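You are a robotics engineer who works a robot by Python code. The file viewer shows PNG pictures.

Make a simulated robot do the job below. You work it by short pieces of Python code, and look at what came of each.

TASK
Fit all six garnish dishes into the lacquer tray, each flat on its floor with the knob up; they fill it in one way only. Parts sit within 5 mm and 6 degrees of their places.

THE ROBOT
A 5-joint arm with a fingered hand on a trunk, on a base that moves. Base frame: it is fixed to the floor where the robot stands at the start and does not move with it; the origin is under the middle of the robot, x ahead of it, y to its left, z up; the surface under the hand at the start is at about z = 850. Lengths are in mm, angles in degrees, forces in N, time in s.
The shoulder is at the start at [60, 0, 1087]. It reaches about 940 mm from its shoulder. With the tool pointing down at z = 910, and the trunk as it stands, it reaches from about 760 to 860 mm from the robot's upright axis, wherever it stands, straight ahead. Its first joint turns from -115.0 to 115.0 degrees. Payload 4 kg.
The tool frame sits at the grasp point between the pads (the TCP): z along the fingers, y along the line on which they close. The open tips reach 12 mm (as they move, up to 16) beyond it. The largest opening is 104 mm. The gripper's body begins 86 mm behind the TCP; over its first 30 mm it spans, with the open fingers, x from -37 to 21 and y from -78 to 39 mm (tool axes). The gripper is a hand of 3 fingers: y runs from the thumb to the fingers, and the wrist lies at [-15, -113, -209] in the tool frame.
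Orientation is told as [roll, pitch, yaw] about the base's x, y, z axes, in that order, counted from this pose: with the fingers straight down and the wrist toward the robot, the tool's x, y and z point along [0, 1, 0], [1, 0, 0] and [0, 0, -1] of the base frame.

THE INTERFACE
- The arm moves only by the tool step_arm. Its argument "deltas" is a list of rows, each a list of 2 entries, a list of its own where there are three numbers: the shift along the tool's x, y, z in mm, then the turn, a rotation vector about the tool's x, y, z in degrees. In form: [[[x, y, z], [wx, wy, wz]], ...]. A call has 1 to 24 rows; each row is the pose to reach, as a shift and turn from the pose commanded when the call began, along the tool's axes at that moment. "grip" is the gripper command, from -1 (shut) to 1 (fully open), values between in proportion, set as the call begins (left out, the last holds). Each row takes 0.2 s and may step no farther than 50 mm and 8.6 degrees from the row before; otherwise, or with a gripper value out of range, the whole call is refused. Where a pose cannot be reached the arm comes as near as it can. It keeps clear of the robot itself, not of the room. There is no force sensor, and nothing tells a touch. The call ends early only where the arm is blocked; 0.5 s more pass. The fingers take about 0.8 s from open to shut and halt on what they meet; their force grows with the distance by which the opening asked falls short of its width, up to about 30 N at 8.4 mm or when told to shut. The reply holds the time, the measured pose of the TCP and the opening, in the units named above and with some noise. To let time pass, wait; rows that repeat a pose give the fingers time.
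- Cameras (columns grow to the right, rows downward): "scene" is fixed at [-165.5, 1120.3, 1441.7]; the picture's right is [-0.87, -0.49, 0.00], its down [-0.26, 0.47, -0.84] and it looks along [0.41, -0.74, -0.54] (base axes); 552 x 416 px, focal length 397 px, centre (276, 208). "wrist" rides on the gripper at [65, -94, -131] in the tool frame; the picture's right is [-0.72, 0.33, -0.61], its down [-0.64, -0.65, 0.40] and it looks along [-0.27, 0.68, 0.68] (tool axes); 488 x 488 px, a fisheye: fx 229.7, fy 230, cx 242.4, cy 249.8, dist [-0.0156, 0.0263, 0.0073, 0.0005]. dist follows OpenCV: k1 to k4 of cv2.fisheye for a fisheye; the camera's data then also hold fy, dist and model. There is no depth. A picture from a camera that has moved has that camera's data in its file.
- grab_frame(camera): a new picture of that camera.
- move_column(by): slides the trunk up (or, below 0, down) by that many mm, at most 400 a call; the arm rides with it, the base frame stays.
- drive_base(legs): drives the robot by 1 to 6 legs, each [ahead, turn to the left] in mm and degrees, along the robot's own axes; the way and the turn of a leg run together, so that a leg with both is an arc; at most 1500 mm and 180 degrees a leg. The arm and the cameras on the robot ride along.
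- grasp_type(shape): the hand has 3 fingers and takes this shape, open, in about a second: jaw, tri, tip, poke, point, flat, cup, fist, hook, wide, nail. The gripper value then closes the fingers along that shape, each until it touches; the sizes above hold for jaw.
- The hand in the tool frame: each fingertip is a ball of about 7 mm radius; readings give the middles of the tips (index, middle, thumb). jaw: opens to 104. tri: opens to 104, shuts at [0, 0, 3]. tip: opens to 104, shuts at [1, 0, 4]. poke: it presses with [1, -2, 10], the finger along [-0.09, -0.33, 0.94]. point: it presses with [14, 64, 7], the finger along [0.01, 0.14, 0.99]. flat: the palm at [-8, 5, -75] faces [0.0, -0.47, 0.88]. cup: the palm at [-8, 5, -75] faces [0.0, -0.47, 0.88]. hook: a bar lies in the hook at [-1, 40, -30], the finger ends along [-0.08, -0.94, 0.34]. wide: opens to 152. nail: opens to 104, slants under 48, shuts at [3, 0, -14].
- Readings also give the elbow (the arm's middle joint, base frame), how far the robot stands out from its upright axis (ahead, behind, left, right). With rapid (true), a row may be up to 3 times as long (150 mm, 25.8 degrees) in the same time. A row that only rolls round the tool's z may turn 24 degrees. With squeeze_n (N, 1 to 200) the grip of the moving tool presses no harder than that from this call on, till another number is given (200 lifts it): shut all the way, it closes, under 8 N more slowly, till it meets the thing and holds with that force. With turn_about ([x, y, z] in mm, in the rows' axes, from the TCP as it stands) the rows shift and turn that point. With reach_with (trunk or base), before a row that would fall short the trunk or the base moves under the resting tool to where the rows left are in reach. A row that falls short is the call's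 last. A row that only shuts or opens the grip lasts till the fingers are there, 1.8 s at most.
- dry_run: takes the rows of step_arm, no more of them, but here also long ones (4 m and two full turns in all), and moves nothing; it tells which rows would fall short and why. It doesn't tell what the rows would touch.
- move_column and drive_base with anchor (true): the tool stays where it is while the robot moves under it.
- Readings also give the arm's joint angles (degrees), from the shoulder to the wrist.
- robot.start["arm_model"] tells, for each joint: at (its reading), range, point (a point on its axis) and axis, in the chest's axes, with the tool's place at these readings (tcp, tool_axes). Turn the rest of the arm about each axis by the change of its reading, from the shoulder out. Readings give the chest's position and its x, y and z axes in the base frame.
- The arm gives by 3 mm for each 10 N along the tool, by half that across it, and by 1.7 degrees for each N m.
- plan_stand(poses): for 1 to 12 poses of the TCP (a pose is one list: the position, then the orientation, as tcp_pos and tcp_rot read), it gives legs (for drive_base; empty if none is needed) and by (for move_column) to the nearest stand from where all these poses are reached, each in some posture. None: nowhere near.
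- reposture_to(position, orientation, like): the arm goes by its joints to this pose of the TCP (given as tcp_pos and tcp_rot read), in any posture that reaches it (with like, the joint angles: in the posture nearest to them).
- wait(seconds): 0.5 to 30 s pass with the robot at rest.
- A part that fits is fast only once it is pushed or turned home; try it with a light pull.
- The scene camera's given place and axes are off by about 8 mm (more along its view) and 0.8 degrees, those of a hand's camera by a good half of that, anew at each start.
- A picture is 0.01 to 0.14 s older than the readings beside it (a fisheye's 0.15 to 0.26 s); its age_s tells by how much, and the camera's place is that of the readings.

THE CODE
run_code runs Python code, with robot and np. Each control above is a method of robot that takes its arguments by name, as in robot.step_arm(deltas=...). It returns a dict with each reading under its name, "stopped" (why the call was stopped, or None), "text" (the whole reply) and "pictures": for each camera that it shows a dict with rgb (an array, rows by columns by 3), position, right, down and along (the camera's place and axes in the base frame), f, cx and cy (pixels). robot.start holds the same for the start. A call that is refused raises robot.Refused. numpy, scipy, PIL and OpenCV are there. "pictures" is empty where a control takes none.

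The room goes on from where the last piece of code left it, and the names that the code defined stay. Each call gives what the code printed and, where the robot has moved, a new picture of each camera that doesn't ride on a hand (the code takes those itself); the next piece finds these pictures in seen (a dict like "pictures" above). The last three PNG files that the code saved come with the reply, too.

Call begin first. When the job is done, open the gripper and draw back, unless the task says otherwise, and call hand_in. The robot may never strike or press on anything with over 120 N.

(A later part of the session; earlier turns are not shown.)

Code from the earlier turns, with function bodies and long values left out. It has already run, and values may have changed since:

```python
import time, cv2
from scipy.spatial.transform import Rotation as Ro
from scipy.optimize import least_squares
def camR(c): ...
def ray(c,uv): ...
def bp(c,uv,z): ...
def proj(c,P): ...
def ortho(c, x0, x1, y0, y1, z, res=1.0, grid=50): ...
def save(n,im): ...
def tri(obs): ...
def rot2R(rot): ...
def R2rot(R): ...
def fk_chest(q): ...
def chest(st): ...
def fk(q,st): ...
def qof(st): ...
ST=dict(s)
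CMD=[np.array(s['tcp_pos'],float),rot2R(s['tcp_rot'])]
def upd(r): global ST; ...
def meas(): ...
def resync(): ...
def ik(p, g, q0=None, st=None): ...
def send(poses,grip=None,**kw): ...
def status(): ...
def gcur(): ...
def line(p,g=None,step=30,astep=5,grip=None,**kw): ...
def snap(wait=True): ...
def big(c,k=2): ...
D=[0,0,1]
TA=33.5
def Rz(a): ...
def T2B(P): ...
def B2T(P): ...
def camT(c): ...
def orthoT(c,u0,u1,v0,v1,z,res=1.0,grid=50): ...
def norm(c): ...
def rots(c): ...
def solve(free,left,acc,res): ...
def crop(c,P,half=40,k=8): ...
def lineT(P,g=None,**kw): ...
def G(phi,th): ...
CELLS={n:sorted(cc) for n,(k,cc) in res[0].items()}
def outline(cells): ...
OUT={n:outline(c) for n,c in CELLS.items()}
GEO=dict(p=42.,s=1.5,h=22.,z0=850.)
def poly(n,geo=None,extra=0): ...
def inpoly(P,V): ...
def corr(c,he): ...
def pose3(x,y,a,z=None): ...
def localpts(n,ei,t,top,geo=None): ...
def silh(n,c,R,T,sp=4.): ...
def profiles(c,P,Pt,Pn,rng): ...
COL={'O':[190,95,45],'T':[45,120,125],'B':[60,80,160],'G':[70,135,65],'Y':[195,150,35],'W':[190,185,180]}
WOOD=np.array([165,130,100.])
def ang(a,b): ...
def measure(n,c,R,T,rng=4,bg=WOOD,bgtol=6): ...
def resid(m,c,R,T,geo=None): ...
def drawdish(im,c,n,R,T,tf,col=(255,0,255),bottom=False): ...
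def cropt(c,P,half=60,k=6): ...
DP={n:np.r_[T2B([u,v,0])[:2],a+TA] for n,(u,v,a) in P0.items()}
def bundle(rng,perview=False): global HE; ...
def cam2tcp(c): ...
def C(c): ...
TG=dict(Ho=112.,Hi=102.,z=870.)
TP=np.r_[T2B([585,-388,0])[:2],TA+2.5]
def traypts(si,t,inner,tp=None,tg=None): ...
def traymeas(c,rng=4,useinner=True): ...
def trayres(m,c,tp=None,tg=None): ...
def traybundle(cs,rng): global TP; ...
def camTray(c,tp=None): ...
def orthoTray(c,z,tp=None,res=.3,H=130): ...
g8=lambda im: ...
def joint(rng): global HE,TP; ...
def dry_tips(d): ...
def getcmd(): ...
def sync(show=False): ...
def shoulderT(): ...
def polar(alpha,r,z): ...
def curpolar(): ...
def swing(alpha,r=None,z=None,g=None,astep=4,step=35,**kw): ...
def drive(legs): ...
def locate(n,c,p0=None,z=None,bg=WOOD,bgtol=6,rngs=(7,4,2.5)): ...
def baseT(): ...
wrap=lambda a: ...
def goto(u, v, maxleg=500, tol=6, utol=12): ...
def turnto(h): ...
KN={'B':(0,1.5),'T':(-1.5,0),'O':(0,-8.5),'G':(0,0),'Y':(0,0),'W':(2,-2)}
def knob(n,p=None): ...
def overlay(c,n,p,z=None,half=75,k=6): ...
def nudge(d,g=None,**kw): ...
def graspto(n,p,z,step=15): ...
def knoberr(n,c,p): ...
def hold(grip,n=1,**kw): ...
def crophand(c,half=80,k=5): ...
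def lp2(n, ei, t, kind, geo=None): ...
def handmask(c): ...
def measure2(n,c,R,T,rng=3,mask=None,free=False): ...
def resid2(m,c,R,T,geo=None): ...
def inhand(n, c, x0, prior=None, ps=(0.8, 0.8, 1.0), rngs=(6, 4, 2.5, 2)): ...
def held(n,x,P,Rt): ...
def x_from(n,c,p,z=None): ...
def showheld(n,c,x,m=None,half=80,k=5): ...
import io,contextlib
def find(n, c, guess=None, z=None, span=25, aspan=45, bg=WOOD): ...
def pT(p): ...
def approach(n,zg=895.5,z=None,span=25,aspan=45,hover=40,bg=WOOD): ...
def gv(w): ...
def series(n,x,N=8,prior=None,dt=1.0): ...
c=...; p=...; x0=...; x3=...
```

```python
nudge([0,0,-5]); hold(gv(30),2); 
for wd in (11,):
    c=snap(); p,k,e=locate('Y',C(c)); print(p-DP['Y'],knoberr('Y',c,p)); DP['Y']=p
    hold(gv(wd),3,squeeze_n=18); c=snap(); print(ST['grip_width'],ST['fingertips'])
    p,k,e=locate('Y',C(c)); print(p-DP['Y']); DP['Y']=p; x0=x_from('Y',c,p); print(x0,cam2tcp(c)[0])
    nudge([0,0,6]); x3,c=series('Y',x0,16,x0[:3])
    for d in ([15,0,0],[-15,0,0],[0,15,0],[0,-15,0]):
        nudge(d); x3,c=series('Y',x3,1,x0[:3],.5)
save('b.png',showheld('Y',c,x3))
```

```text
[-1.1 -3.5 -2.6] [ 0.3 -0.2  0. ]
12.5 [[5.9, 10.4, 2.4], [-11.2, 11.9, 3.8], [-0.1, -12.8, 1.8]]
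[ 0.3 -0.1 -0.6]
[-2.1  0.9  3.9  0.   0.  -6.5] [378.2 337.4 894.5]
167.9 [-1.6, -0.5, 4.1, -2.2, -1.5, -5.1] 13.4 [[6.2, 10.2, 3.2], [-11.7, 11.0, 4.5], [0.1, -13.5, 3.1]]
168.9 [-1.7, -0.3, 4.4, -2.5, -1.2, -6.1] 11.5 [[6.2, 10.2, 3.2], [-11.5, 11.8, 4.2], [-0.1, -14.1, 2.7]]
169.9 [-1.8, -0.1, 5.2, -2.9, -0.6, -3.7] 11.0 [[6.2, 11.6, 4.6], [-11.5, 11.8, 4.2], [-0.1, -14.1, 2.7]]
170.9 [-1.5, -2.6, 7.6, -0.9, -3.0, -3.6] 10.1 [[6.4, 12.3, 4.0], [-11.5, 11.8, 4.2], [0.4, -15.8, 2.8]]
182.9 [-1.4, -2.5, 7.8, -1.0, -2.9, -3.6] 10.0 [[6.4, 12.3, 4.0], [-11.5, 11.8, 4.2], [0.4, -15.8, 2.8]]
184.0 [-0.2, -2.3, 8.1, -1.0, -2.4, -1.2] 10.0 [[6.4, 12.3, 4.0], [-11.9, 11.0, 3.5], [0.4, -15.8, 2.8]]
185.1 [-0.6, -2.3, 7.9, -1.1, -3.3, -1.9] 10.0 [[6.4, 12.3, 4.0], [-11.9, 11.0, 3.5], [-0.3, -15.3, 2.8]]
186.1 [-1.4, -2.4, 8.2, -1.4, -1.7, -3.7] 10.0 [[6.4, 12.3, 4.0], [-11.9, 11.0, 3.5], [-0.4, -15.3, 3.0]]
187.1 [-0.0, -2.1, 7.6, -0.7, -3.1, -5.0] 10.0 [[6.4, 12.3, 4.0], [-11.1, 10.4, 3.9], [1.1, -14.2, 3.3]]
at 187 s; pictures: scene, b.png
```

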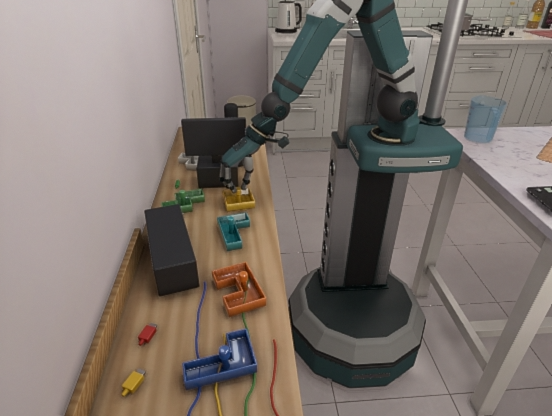

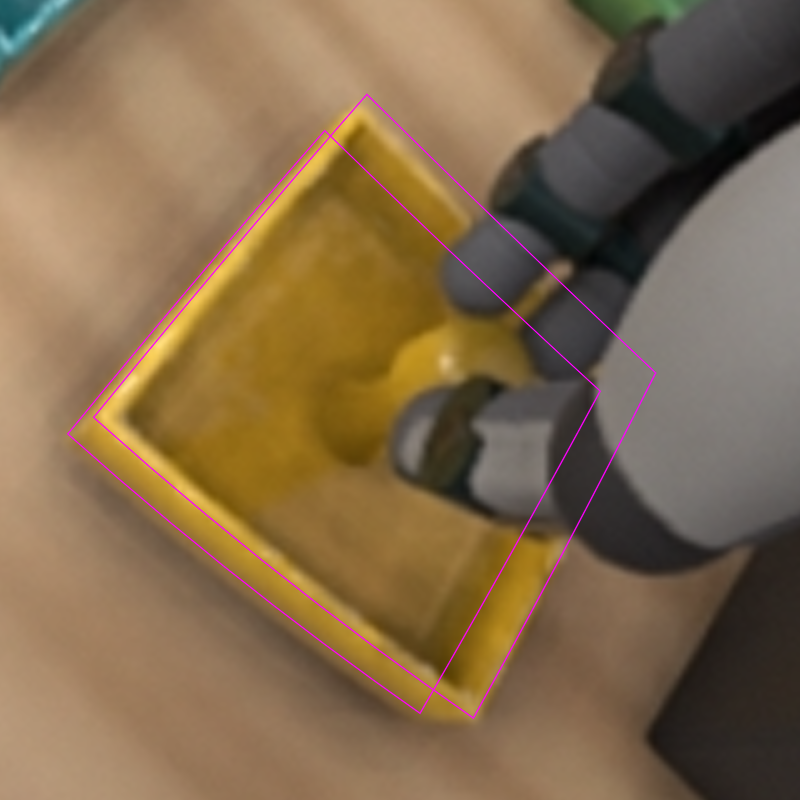

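```python
HK=35.5
def close(n,z=None,bg=WOOD,F=7):
    hold(-0.5,1,squeeze_n=F); hold(-1,2,squeeze_n=F); c=snap(); print('closed',ST['grip_width'],ST['fingertips'])
    p,k,e=locate(n,C(c),z=z,bg=bg); print('shift on closing',p-DP[n]); DP[n]=p; x0=x_from(n,c,p,z); print('x0',x0,'tcp z',cam2tcp(c)[0][2]); return x0,c
hold(gv(40),2,squeeze_n=7); nudge([0,0,-6])
c=snap(); p,k,e=locate('Y',C(c)); DP['Y']=p; er=knoberr('Y',c,p); nudge(CMD[1]@er+[0,0,894-cam2tcp(c)[0][2]])
c=snap(); p,k,e=locate('Y',C(c)); DP['Y']=p; print(pT(p),knoberr('Y',c,p),cam2tcp(c)[0])
X0,c=close('Y')
nudge([0,0,20],step=7); X,c=series('Y',X0,4,X0[:3])
nudge([0,0,80],step=20); X,c=series('Y',X,2,X0[:3])
save('b.png',showheld('Y',c,X))
def column(by):
    r=upd(robot.move_column(by=float(by))); sync()
    if r['stopped']: print(r['text']); raise RuntimeError('column stopped')
for by in (10,-4,-3,-3):
    z0=ST['chest position'][2]; a=cam2tcp(snap(False))[0]; t0=ST['clock']; column(by); t1=ST['clock']; c=snap(); print(by,ST['chest position'][2]-z0,cam2tcp(c)[0]-a,t1-t0)
```

```text
[502.1  75.4  10.1] [0.2 1.  0. ] [374.4 339.6 892.9]
closed 12.5 [[5.8, 12.5, 2.6], [-11.2, 12.9, 3.7], [0.2, -11.6, 3.9]]
shift on closing [-0.2 -0.3 -0.2]
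x0 [-1.9  1.6  1.5  0.   0.  -5.1] tcp z 892.6168585579294
195.6 [-1.2, 0.7, 2.7, -1.6, -0.6, -6.8] 10.9 [[6.4, 11.9, 4.1], [-11.2, 12.9, 3.7], [1.4, -12.0, 3.7]]
197.6 [-1.3, 0.8, 2.9, -1.6, -0.6, -6.5] 10.0 [[5.7, 10.9, 3.5], [-11.2, 12.9, 3.7], [0.4, -12.1, 3.0]]
198.6 [-1.6, 0.7, 2.9, -1.9, -1.7, -4.5] 10.0 [[5.7, 10.9, 3.5], [-11.2, 12.9, 3.7], [0.4, -12.1, 3.0]]
200.8 [-1.4, 0.4, 1.6, -1.3, 1.2, -5.3] 11.3 [[5.7, 10.9, 3.5], [-11.2, 12.9, 3.7], [0.1, -11.6, 1.7]]
201.8 [-1.5, 0.3, 1.4, -1.2, 0.9, -5.3] 11.3 [[5.7, 10.9, 3.5], [-11.2, 12.9, 3.7], [0.1, -11.6, 1.7]]
10 6.7999999999999545 [-0.5 -1.7 10.5] 0.5999999999999943
-4 0.0 [ 1.   1.5 -4.4] 0.5999999999999943
-3 -4.2000000000000455 [ 0.1 -1.  -2.9] 0.8000000000000114
-3 -2.599999999999909 [-1.5  1.3 -2.5] 0.6999999999999886
at 207 s; pictures: scene, b.png
```

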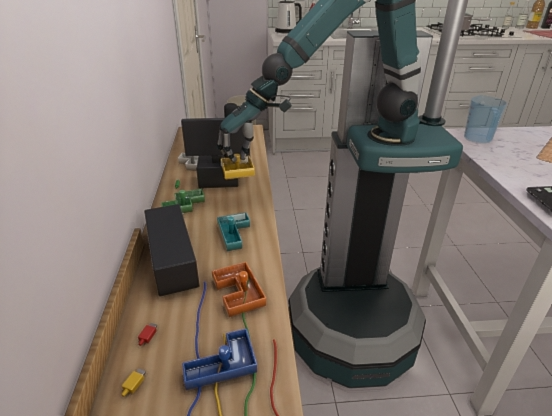

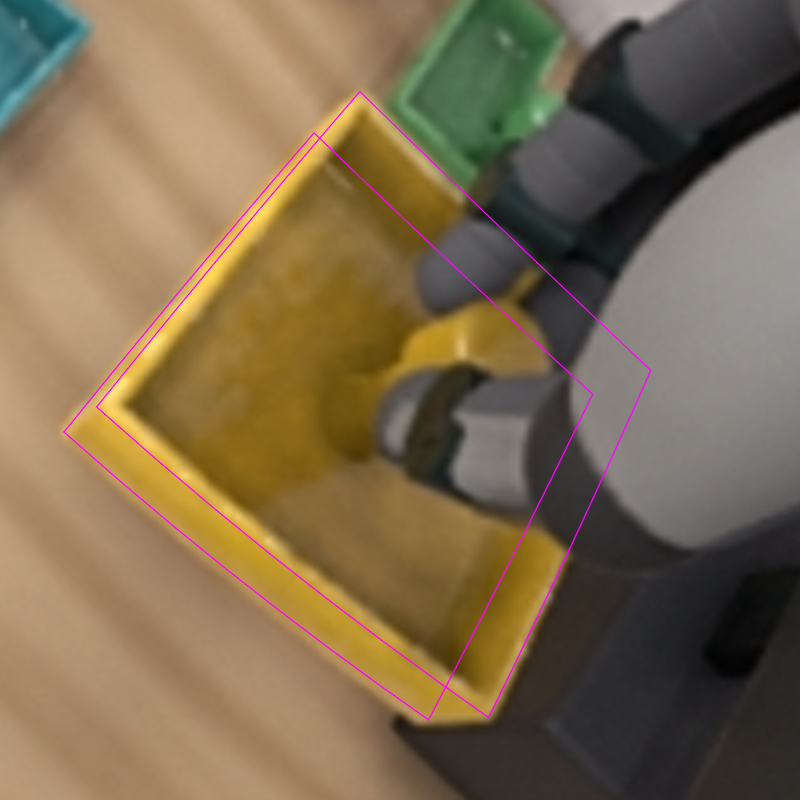

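```python
ZF=GEO['z0']+4   # first guess of the tray floor
BIAS={n:np.zeros(2) for n in CELLS}
def target(n,tp=None):
    tp=TP if tp is None else tp
    return np.r_[tp[:2]+(Rz(tp[2])@np.r_[OUT[n][3]*40+BIAS[n],0])[:2],tp[2]]
def fakest(u,v,h):
    return {'chest position':np.r_[T2B([u,v,0])[:2],ST['chest position'][2]],'chest axes':Rz(h+TA).T,'joint angles':[0,20,0,110,0,10,0]}
def yaw_at(P,u,v,h):
    st=fakest(u,v,h); d=B2T(P)[:2]-[u,v]; q0=[wrap(h-np.degrees(np.arctan2(d[1],d[0]))),20,110,10,0]
    q,R,e=ik(P,D,q0,st); return R2rot(R)[2],q,e
def standv(P,yaw,u=40,h=90):
    from scipy.optimize import brentq
    Pt=B2T(P); S=np.array([u+60*np.cos(np.radians(h)),0]); a=np.radians(wrap(yaw-TA))
    v0=Pt[1]-(Pt[0]-S[0])*np.tan(a)-15/np.cos(a)-60*np.sin(np.radians(h))
    v=brentq(lambda v:wrap(yaw_at(P,u,v,h)[0]-yaw),v0-30,v0+30); return v,yaw_at(P,u,v,h)[1:]
t=target('Y'); P=knob('Y',t); P[2]=900; yaw=t[2]-X[5]; print(B2T(P),yaw-TA); v,(q,e)=standv(P,yaw); print(v,q,e)
swing(10,430,1160,step=25)
goto(40,v); c=snap(); X,m=inhand('Y',c,X,X0[:3]); status()
save('a.png',big(c,2))
```

```text
[ 644.5 -443.6  900. ] 8.162119078307143
-605.5223530625201 [ 81.8  35.7 100.9   6.4  -0. ] 1.3211795052624075e-13
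drove [[-481.7, 0.0]] -> [  36.3 -612.5   89.9] None [286.0, 286.0, 326.0, 476.0]
drove [[7.0, 0.0]] -> [  35.3 -605.    89.9] None [286.0, 286.0, 326.0, 476.0]
inhand Y [-1.82, 0.21, 1.96, -0.66, -1.75, -3.85] sd [0.3, 0.3, 0.5, 0.6, 0.5, 0.3] n [42 12 40] med 0.14
t 213.1 tcp [ 637.1 -137.1 1160.4] rot [ 0.1 -0.2 42.1] err [-0.4 -0.9 -1. ] [-0.   0.1  0. ] w 10.9 q [ 81.2 -12.7 117.8  37.7   0.1] base [364.2, -488.5, 123.7] chestz 1086.3
at 213 s; pictures: scene, a.png
```

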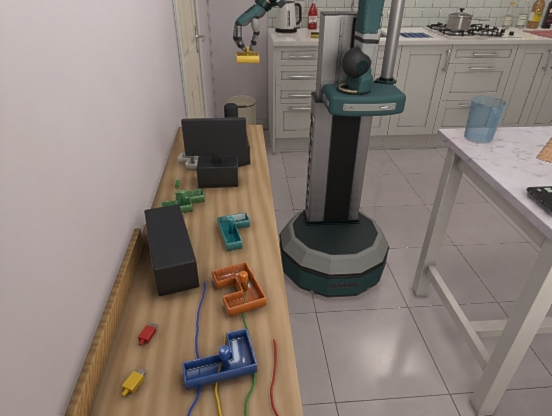

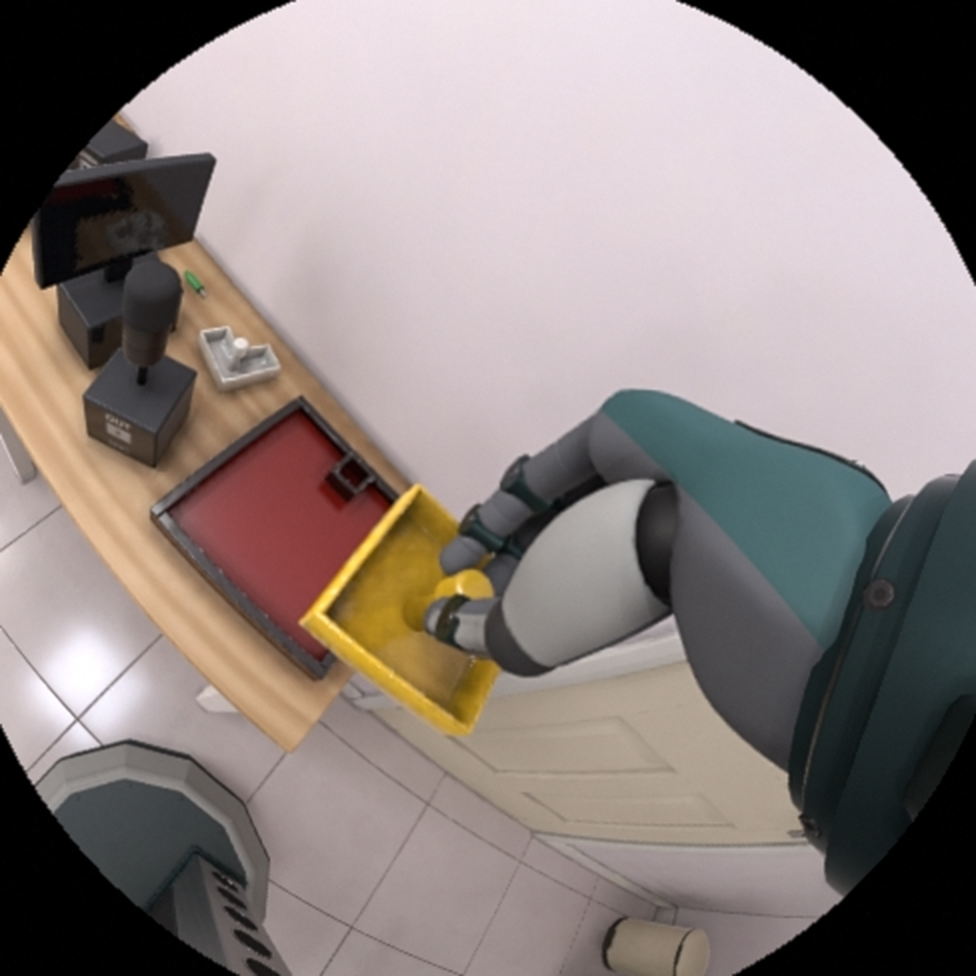

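```python
PLACED={}
def wcorr(c,y):
    # world-frame correction of the camera: shift, and turn about the camera's place
    d=dict(c); M=Ro.from_rotvec(y[3:6],degrees=True).as_matrix(); d['position']=c['position']+y[:3]
    for k in ('right','down','along'): d[k]=M@c[k]
    return d
def dishmask(n,c,R,T,grow=3):
    m=np.zeros((488,488),np.uint8); V=poly(n); W=np.roll(V,-1,0); P=np.concatenate([np.linspace(a,b,6) for a,b in zip(V,W)])
    for z in np.linspace(0,GEO['h'],5): cv2.fillPoly(m,[proj(c,np.c_[P,np.full(len(P),z)]@R.T+T).round().astype(np.int32)],1)
    for z in np.linspace(10,42,8):
        K=R@np.r_[KN[n],z]+T; cv2.circle(m,tuple(int(a) for a in proj(c,K)[0].round()),int(230*9/np.linalg.norm(K-c['position'])),1,-1)
    return cv2.dilate(m,np.ones((2*grow+1,)*2,np.uint8))>0
def inm(mask,uv): return mask[np.clip(uv[:,1].round().astype(int),0,487),np.clip(uv[:,0].round().astype(int),0,487)]
def rob(r,s=.3): return np.sign(r)*np.sqrt(2*s*s*(np.sqrt(1+r*r/(s*s))-1))
def localise(c,heldn=None,x=None,rngs=(7,4,2.5,2),y0=None,verbose=True):
    cc=C(c); mask=handmask(c)
    if heldn: mask=mask|dishmask(heldn,cc,*held(heldn,x,*cam2tcp(c)),4)
    y=np.zeros(6) if y0 is None else y0
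    for rng in rngs:
        c2_=wcorr(cc,y); m=traymeas(c2_,rng); ok=~inm(mask,m[:,3:5])
        for n,p in PLACED.items(): ok&=~inm(dishmask(n,c2_,*pose3(*p,ZF),3),m[:,3:5])
        m=m[ok]
        f=lambda y:np.r_[rob(trayres(m,wcorr(cc,y))),y/[2,2,1.,.15,.15,.3]*.8]
        o=least_squares(f,y); y=o.x
    if verbose: print('localise',np.round(y,2).tolist(),'n',[[int(((m[:,0]==s_)&(m[:,2]==i)).sum()) for s_ in range(4)] for i in (0,1)],'med',round(float(np.median(np.abs(o.fun[:-6]))),2))
    return y,m
def look(n,show=True,name='a.png',wait=True):
    global X,LOOK
    c=snap(wait); X,md=inhand(n,c,X,X0[:3],ps=(.8,.8,1.5)); y,mt=localise(c,n,X)
    cc=C(c); cw=wcorr(cc,y); R,T=held(n,X,*cam2tcp(c)); M=Ro.from_rotvec(y[3:6],degrees=True).as_matrix()
    R=M@R; T=cw['position']+M@(T-cc['position']); t=target(n); Rt=Rz(t[2])
    V=np.c_[poly(n),np.zeros(len(poly(n)))]@R.T+T; Rl=Rt.T@R
    e=Rt.T@(T-[t[0],t[1],0]); yawe=np.degrees(np.arctan2(Rl[1,0]-Rl[0,1],Rl[0,0]+Rl[1,1])); up=Rl[:,2]
    print('==> off (tray X,Y)',np.round(e[:2],1),'yaw',round(yawe,1),'up',np.round(np.degrees(up[:2]),1),'bottom z',np.round([V[:,2].min(),T[2],V[:,2].max()],1),'w',ST['grip_width'])
    LOOK=dict(c=c,cw=cw,R=R,T=T,e=e,yaw=yawe,y=y,zmin=V[:,2].min(),md=md,mt=mt)
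    if show:
        im,tf=cropt(cw,T+[0,0,0],125,5); im=(255*(im/255.)**.8).astype(np.uint8); drawdish(im,cw,n,R,T,tf,bottom=True)
        for H in (TG['Hi'],TG['Ho']):
            Q=np.concatenate([np.linspace(a,b,20) for a,b in zip([[H,H],[-H,H],[-H,-H],[H,-H]],[[-H,H],[-H,-H],[H,-H],[H,H]])])
            cv2.polylines(im,[(tf(proj(cw,np.c_[Q,np.full(len(Q),TG['z'])]@Rz(TP[2]).T+[TP[0],TP[1],0]))*16).astype(np.int32)],True,(0,255,255),1,cv2.LINE_AA,4)
        for k,p in PLACED.items(): drawdish(im,cw,k,*pose3(*p,ZF),tf,(0,255,0))
        for q in np.r_[tf(md['uv']),tf(mt[:,3:5])]: cv2.circle(im,(int(q[0]),int(q[1])),1,(0,0,255),-1)
        save(name,im)
    return LOOK
def over(n,zb,step=25):
    # TCP so that the dish's bottom is at zb over its place
    t=target(n); R,T=held(n,X,CMD[0],CMD[1]); K=T+R@np.r_[KN[n],0]; Kt=knob(n,t); Kt[2]=zb
    return nudge(Kt-K,step=step)
over('Y',1000); over('Y',905,20); status(); L=look('Y')
```

```text
t 216.9 tcp [780.3 -12.1 942.6] rot [ 0.  -0.1 41.8] err [0.6 1.4 0.2] [-0.2  0.1  0.1] w 10.8 q [81.6 32.  99.  11.9  0. ] base [364.2, -488.5, 123.7] chestz 1086.4
inhand Y [-1.85, -0.2, 1.07, 0.31, 0.04, -5.81] sd [0.2, 0.3, 0.6, 0.5, 0.5, 0.3] n [46 13 43] med 0.14
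localise [0.18, 0.13, -2.08, 0.04, -0.05, 0.05] n [[29, 29, 0, 30], [14, 31, 0, 28]] med 0.14
==> off (tray X,Y) [-0.2  0.2] yaw -0.3 up [-0.1 -0.3] bottom z [903.3 903.6 903.9] w 10.8
at 217 s; pictures: scene, a.png
```

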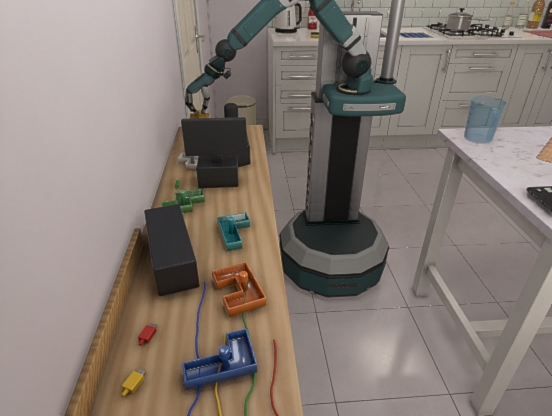

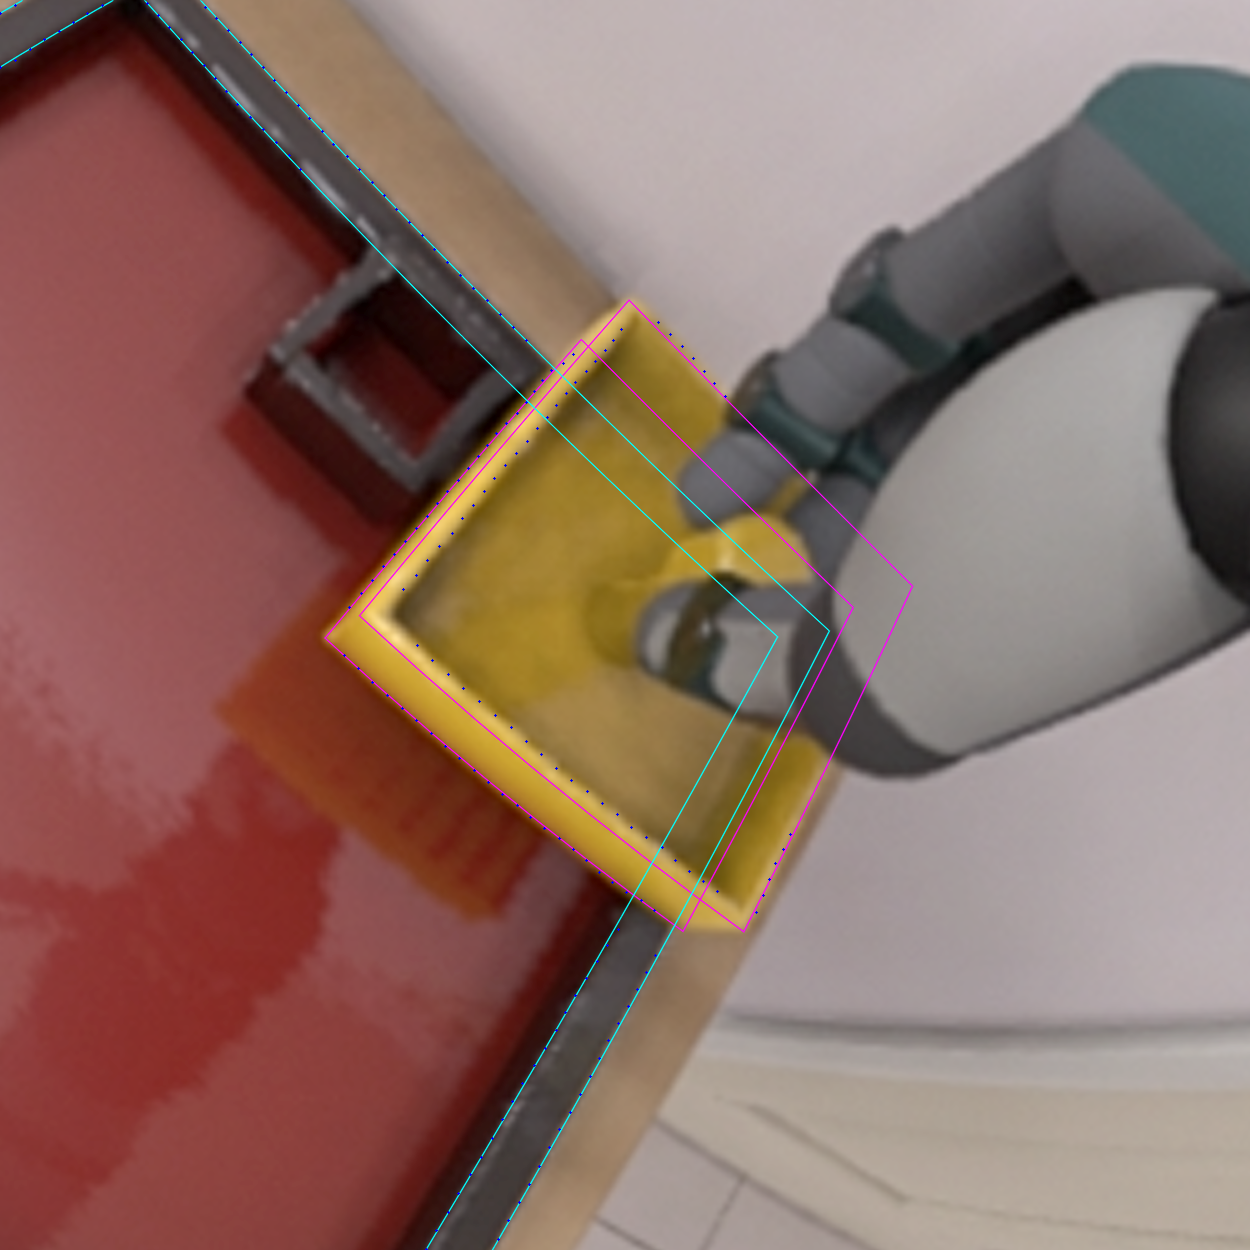

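```python
cw=LOOK['cw']; T_=LOOK['T']; u0,v0=proj(cw,T_)[0]
px=lambda a,b:(a/5+u0-125,b/5+v0-125)
for z in (873,876,879,882):
    print(z,(bp(cw,[px(272,352),px(412,487)],z)-[TP[0],TP[1],0])@Rz(TP[2]))
for z in (855,858,861,864):
    print(z,(bp(cw,[px(245,388),px(372,520)],z)-[TP[0],TP[1],0])@Rz(TP[2]))
column(-20); L=look('Y')
```

```text
873 [[ 66.6  19.1 873. ]
 [ 67.3 -18.5 873. ]]
876 [[ 65.1  18.7 876. ]
 [ 65.7 -18.3 876. ]]
879 [[ 63.5  18.3 879. ]
 [ 64.2 -18.1 879. ]]
882 [[ 62.   18.  882. ]
 [ 62.6 -17.9 882. ]]
855 [[ 65.5  19.7 855. ]
 [ 64.5 -17.8 855. ]]
858 [[ 64.1  19.3 858. ]
 [ 63.1 -17.7 858. ]]
861 [[ 62.7  19.  861. ]
 [ 61.8 -17.5 861. ]]
864 [[ 61.3  18.6 864. ]
 [ 60.4 -17.3 864. ]]
inhand Y [-1.77, 0.65, 2.6, 1.49, 2.37, -7.39] sd [0.3, 0.3, 0.6, 0.6, 0.5, 0.3] n [46 14 43] med 0.27
localise [-0.07, -0.77, -1.7, 0.03, -0.05, 0.11] n [[29, 28, 0, 28], [16, 30, 0, 26]] med 0.13
==> off (tray X,Y) [-1.1  1.2] yaw -1.9 up [ 2.3 -1.3] bottom z [879.8 882.2 884.5] w 10.9
at 219 s; pictures: scene, a.png
```

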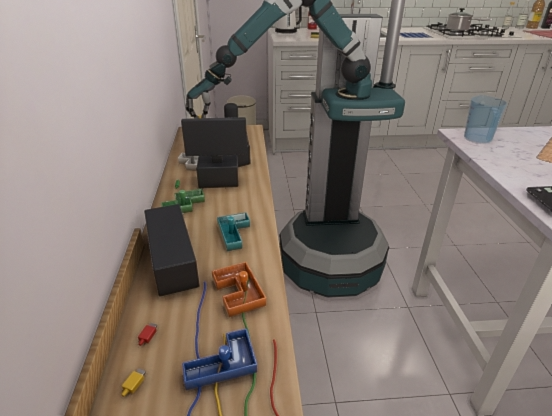

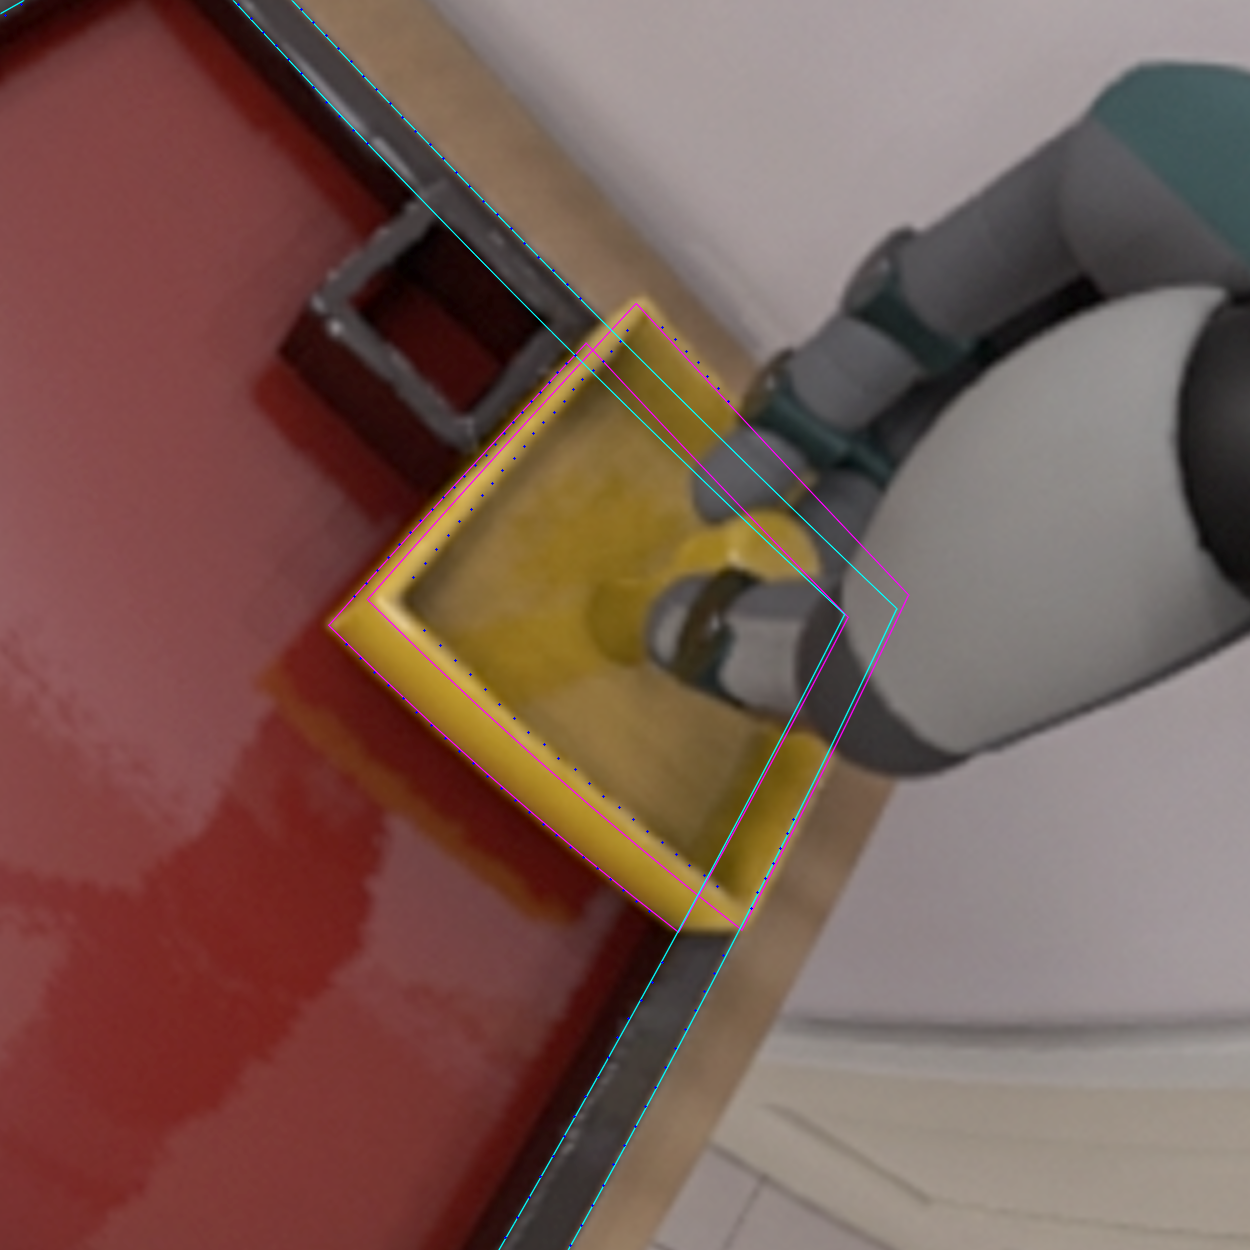

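```python
def correct(n,dz=0,wt=.35,gain=1.,maxlean=4.5):
    L=LOOK; t=target(n); p0,Rc=CMD; c=L['c']; Pm,Rm=cam2tcp(c)
    arm=L['T']-(Pm+L['y'][:3])     # from the TCP to the dish's bottom centre
    want=np.r_[t[:2],L['T'][2]+dz]; q0=qof(ST); Rt=Rz(t[2])
    _,Rik,_=ik(p0,gcur(),q0)
    def sol(a):
        p=p0+(want-L['T'])*[gain,gain,1]
        for i in range(2):
            q,R,e=ik(p,G(*a),q0); M=R@Rik.T; p=p0+(want-L['T'])*[gain,gain,1]-(M@arm-arm)
        return p,M
    def f(a):
        p,M=sol(a); Rl=Rt.T@M@L['R']; ye=np.degrees(np.arctan2(Rl[1,0]-Rl[0,1],Rl[0,0]+Rl[1,1]))
        return np.r_[ye-(1-gain)*L['yaw'],np.degrees(Rl[:2,2])*wt,np.array(a)*.15]
    g=gcur(); a0=np.clip(np.degrees(np.arctan(g[:2]/g[2])),-maxlean+.01,maxlean-.01)
    o=least_squares(f,a0,bounds=(-maxlean,maxlean),diff_step=None,x_scale=1,jac='3-point',max_nfev=8); p,M=sol(o.x)
    print('lean',np.round(o.x,1),'left: yaw',round(o.fun[0],1),'tilt',np.round(o.fun[1:3]/wt,1),'shift',p-p0)
    q,R,e=ik(p,G(*o.x),q0); send([((p+p0)/2,Ro.from_matrix([Rc,R]).mean().as_matrix()),(p,R)])
correct('Y',dz=2,gain=.8); L=look('Y')
```

```text
lean [ 1.1 -2.1] left: yaw 0.0 tilt [ 0.4 -0.2] shift [-0.2 -0.5  2. ]
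inhand Y [-2.0, 0.54, 2.52, 1.86, 1.66, -5.81] sd [0.3, 0.3, 0.7, 0.5, 0.5, 0.3] n [46 13 42] med 0.22
localise [-1.07, -0.82, -0.82, 0.04, -0.02, -0.02] n [[29, 28, 0, 27], [10, 29, 0, 22]] med 0.11
==> off (tray X,Y) [0.1 0.1] yaw 1.1 up [-0.3 -0.8] bottom z [883.9 884.6 885.3] w 9.9
at 220 s; pictures: scene, a.png
```

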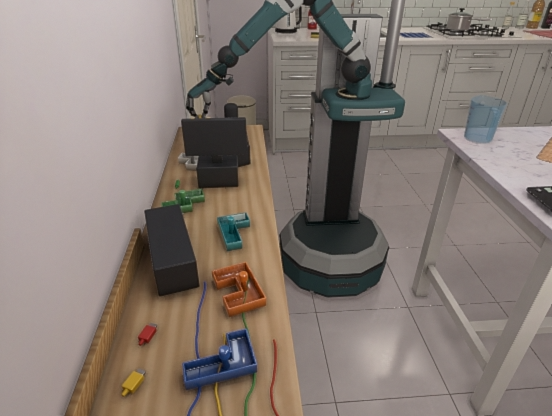

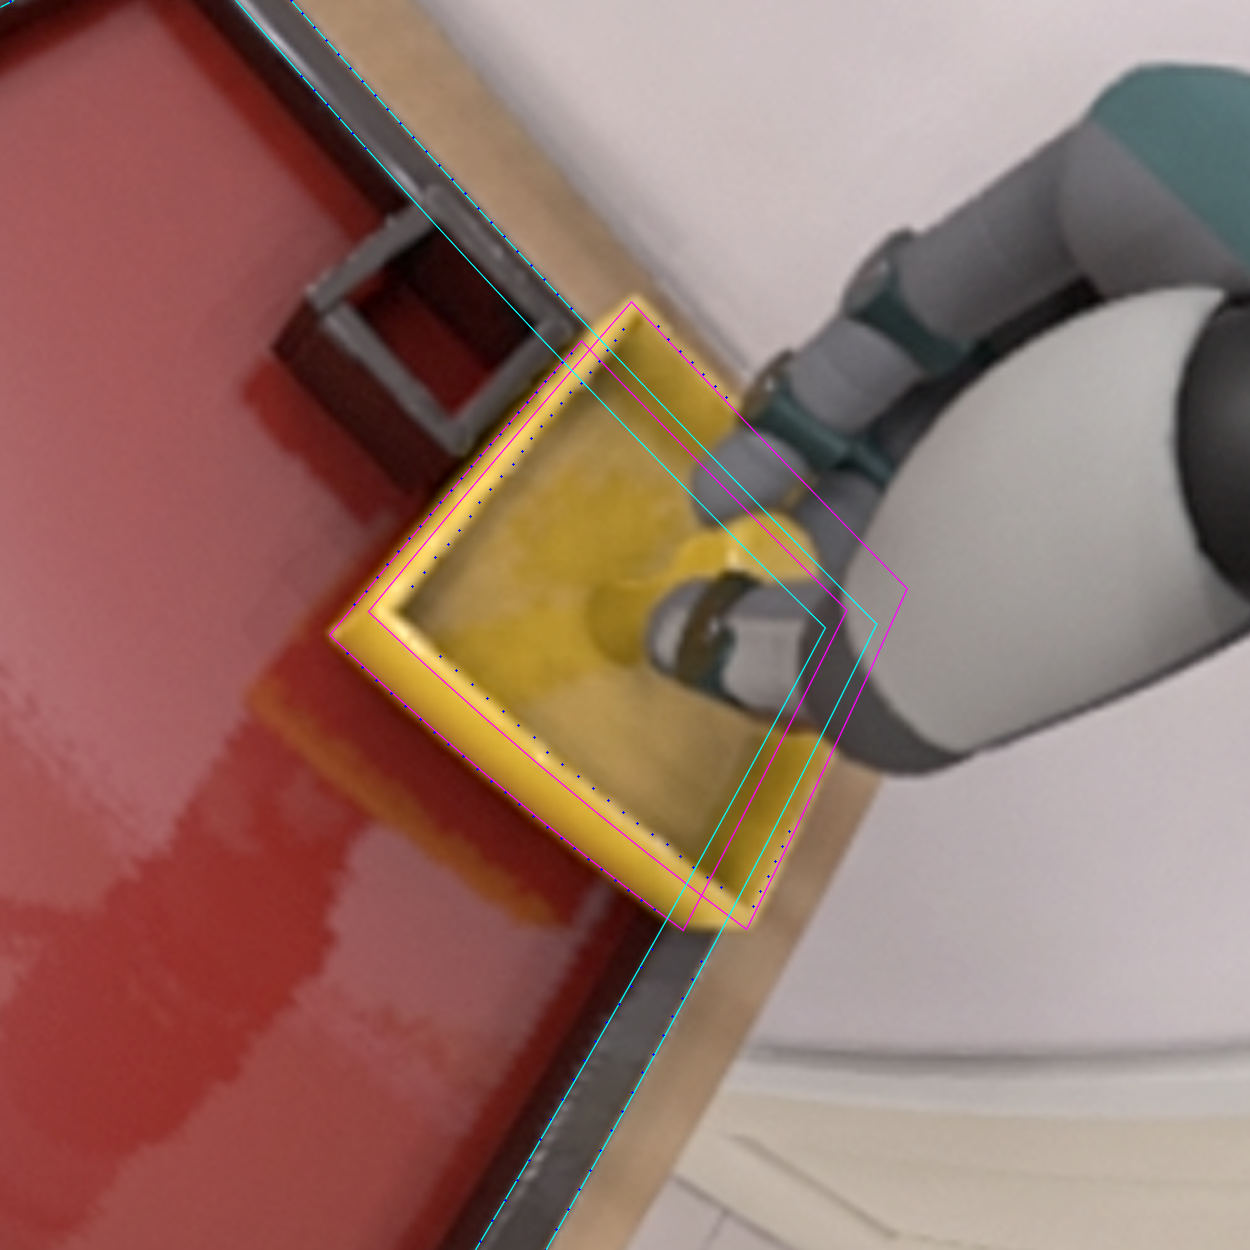

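```python
column(-8); L=look('Y',name='a.png')
if abs(X[2]-2.3)<2.5 and np.abs(L['e'][:2]).max()<2: column(-8); L=look('Y',name='b.png')
```

```text
inhand Y [-1.95, 0.55, 2.66, 0.83, 2.39, -6.89] sd [0.3, 0.3, 0.7, 0.6, 0.6, 0.3] n [46 14 43] med 0.3
localise [-1.05, -1.52, -0.72, 0.02, -0.05, 0.0] n [[29, 28, 0, 26], [13, 29, 0, 23]] med 0.11
==> off (tray X,Y) [-0.1 -0.5] yaw -0.0 up [0.4 0.3] bottom z [875.8 876.3 876.7] w 9.9
inhand Y [-1.47, 0.5, 2.17, -0.97, 2.62, -7.44] sd [0.3, 0.3, 0.7, 0.6, 0.6, 0.3] n [46 11 42] med 0.21
localise [-1.18, -0.99, -1.06, 0.02, -0.03, -0.01] n [[30, 27, 0, 25], [12, 29, 0, 21]] med 0.11
==> off (tray X,Y) [-0.6 -1.2] yaw -0.7 up [0.4 2. ] bottom z [866.6 868.2 869.8] w 9.3
at 223 s; pictures: scene, a.png, b.png
```

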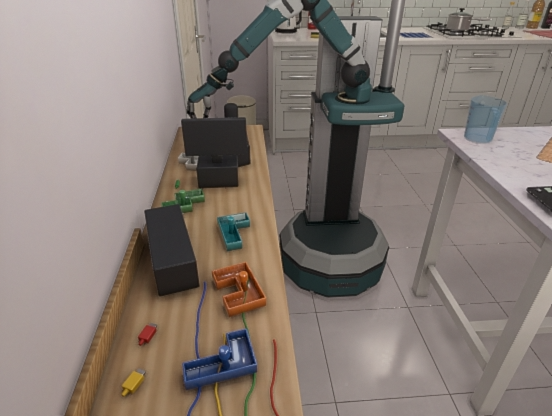

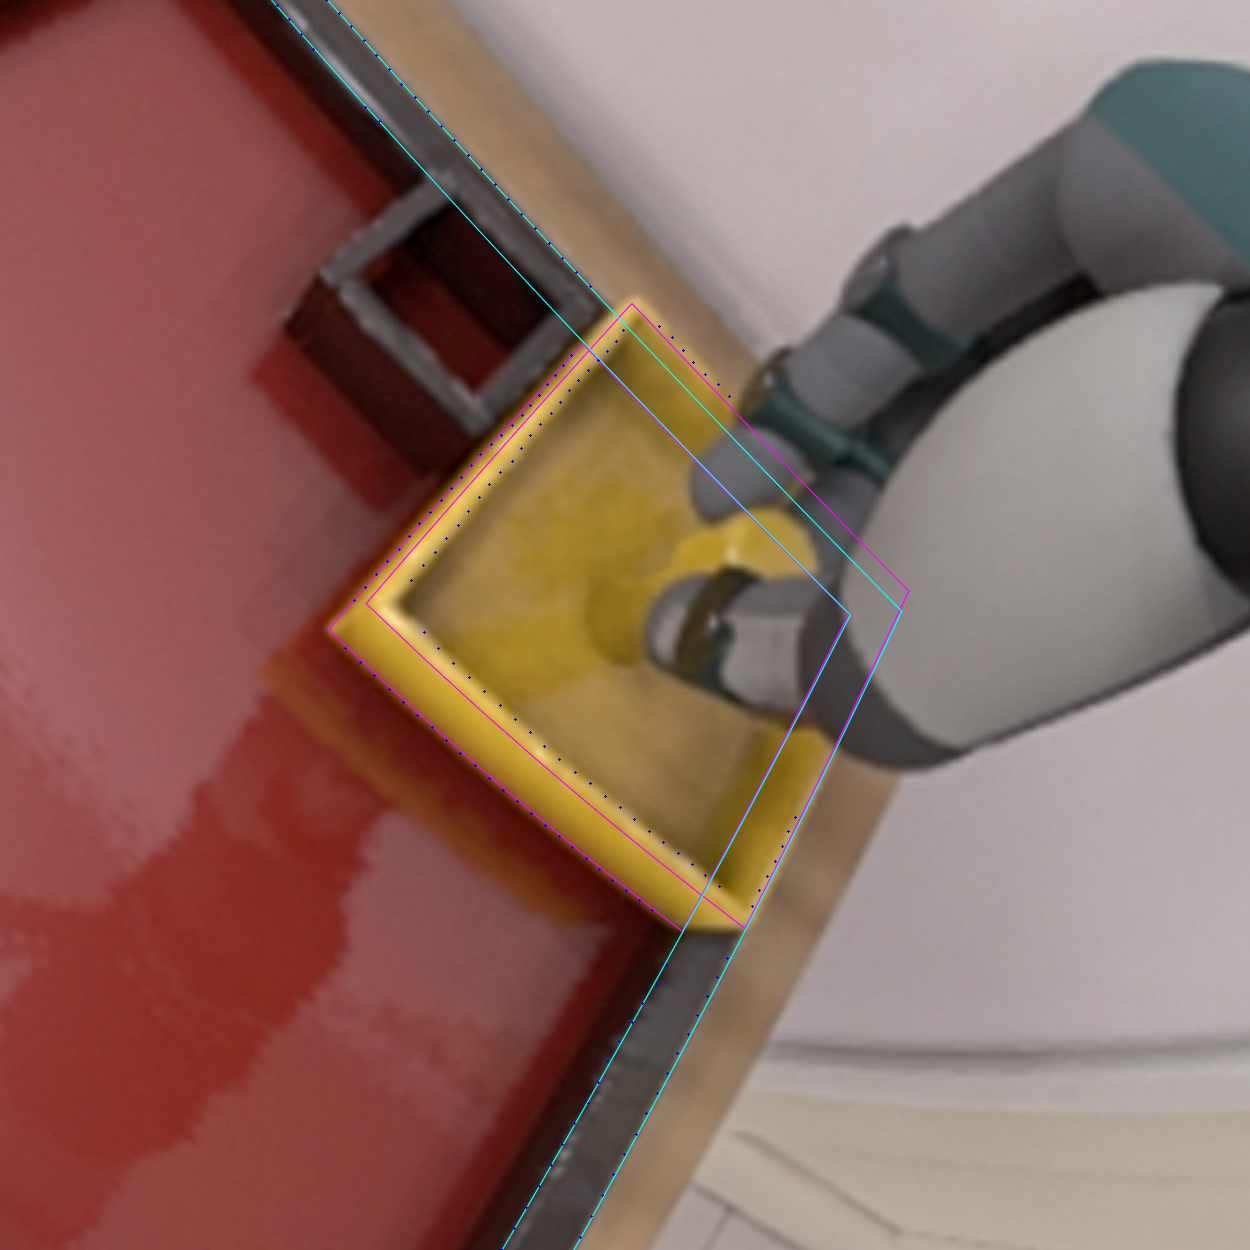

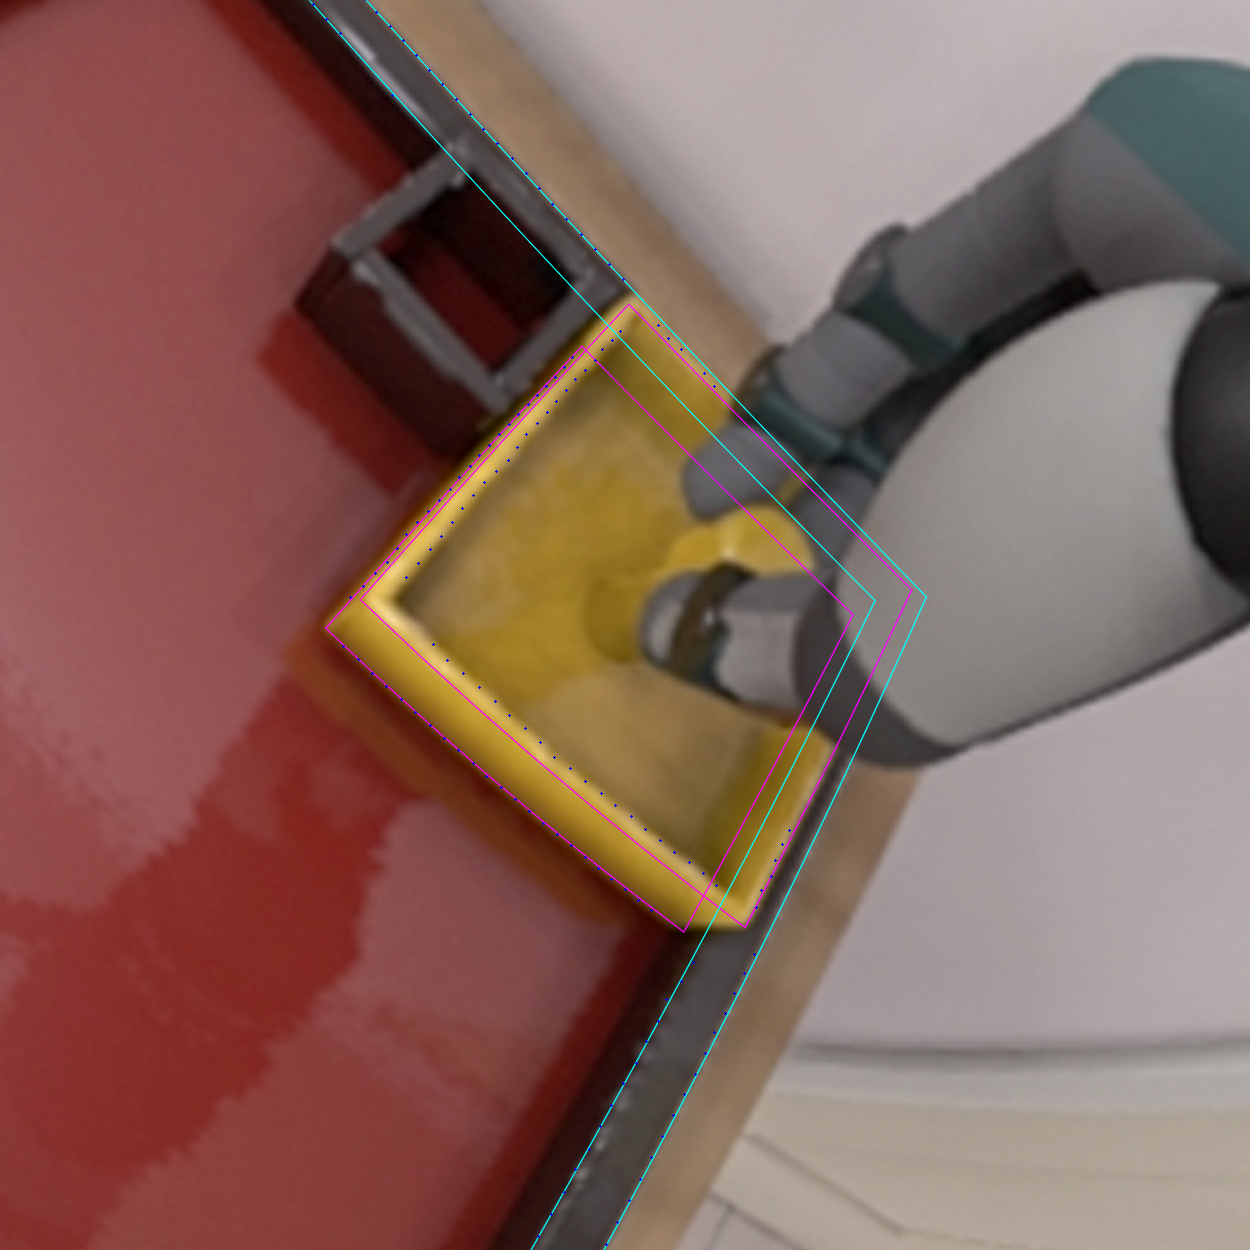

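```python
def tshift(dx,dy,dz=0): 
    d=Rz(TP[2])@[dx,dy,dz]; send([(CMD[0]+d,ik(CMD[0]+d,gcur())[1])])
tshift(1.3,0.2)
for by in (-4,-3,-2):
    column(by); L=look('Y',name='a.png'); print(cam2tcp(L['c'])[0][2]+L['y'][2],CMD[0][2])
```

```text
inhand Y [-1.68, 0.16, 1.9, -1.07, 3.98, -7.38] sd [0.3, 0.3, 0.6, 0.5, 0.5, 0.3] n [46 10 43] med 0.14
localise [0.05, -0.32, -1.43, 0.03, -0.05, -0.11] n [[30, 27, 0, 25], [13, 29, 0, 21]] med 0.1
==> off (tray X,Y) [-0.8 -1.3] yaw -0.6 up [1.6 2.3] bottom z [864.5 867.1 869.8] w 10.1
904.365531018559 904.874751641575
inhand Y [-1.77, 0.23, 1.19, -0.9, 3.61, -7.38] sd [0.3, 0.3, 0.8, 0.6, 0.5, 0.3] n [46  8 40] med 0.16
localise [-0.93, -0.52, -0.71, 0.04, -0.04, 0.0] n [[30, 27, 0, 25], [7, 29, 0, 21]] med 0.11
==> off (tray X,Y) [-0.8 -1.2] yaw -0.6 up [1.1 2.1] bottom z [865.1 867.2 869.4] w 10.1
903.7740409270957 901.6434499020085
inhand Y [-1.5, 0.32, 1.2, -0.94, 3.78, -7.43] sd [0.3, 0.3, 0.6, 0.6, 0.5, 0.3] n [46 11 42] med 0.2
localise [-0.64, -2.02, -2.55, -0.04, -0.04, -0.1] n [[30, 27, 0, 25], [13, 29, 0, 21]] med 0.12
==> off (tray X,Y) [-0.6 -1.3] yaw -0.7 up [1.2 2.1] bottom z [864.7 866.9 869.1] w 10.1
903.4292966670115 899.4146069012901
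at 226 s; pictures: scene, a.png
```

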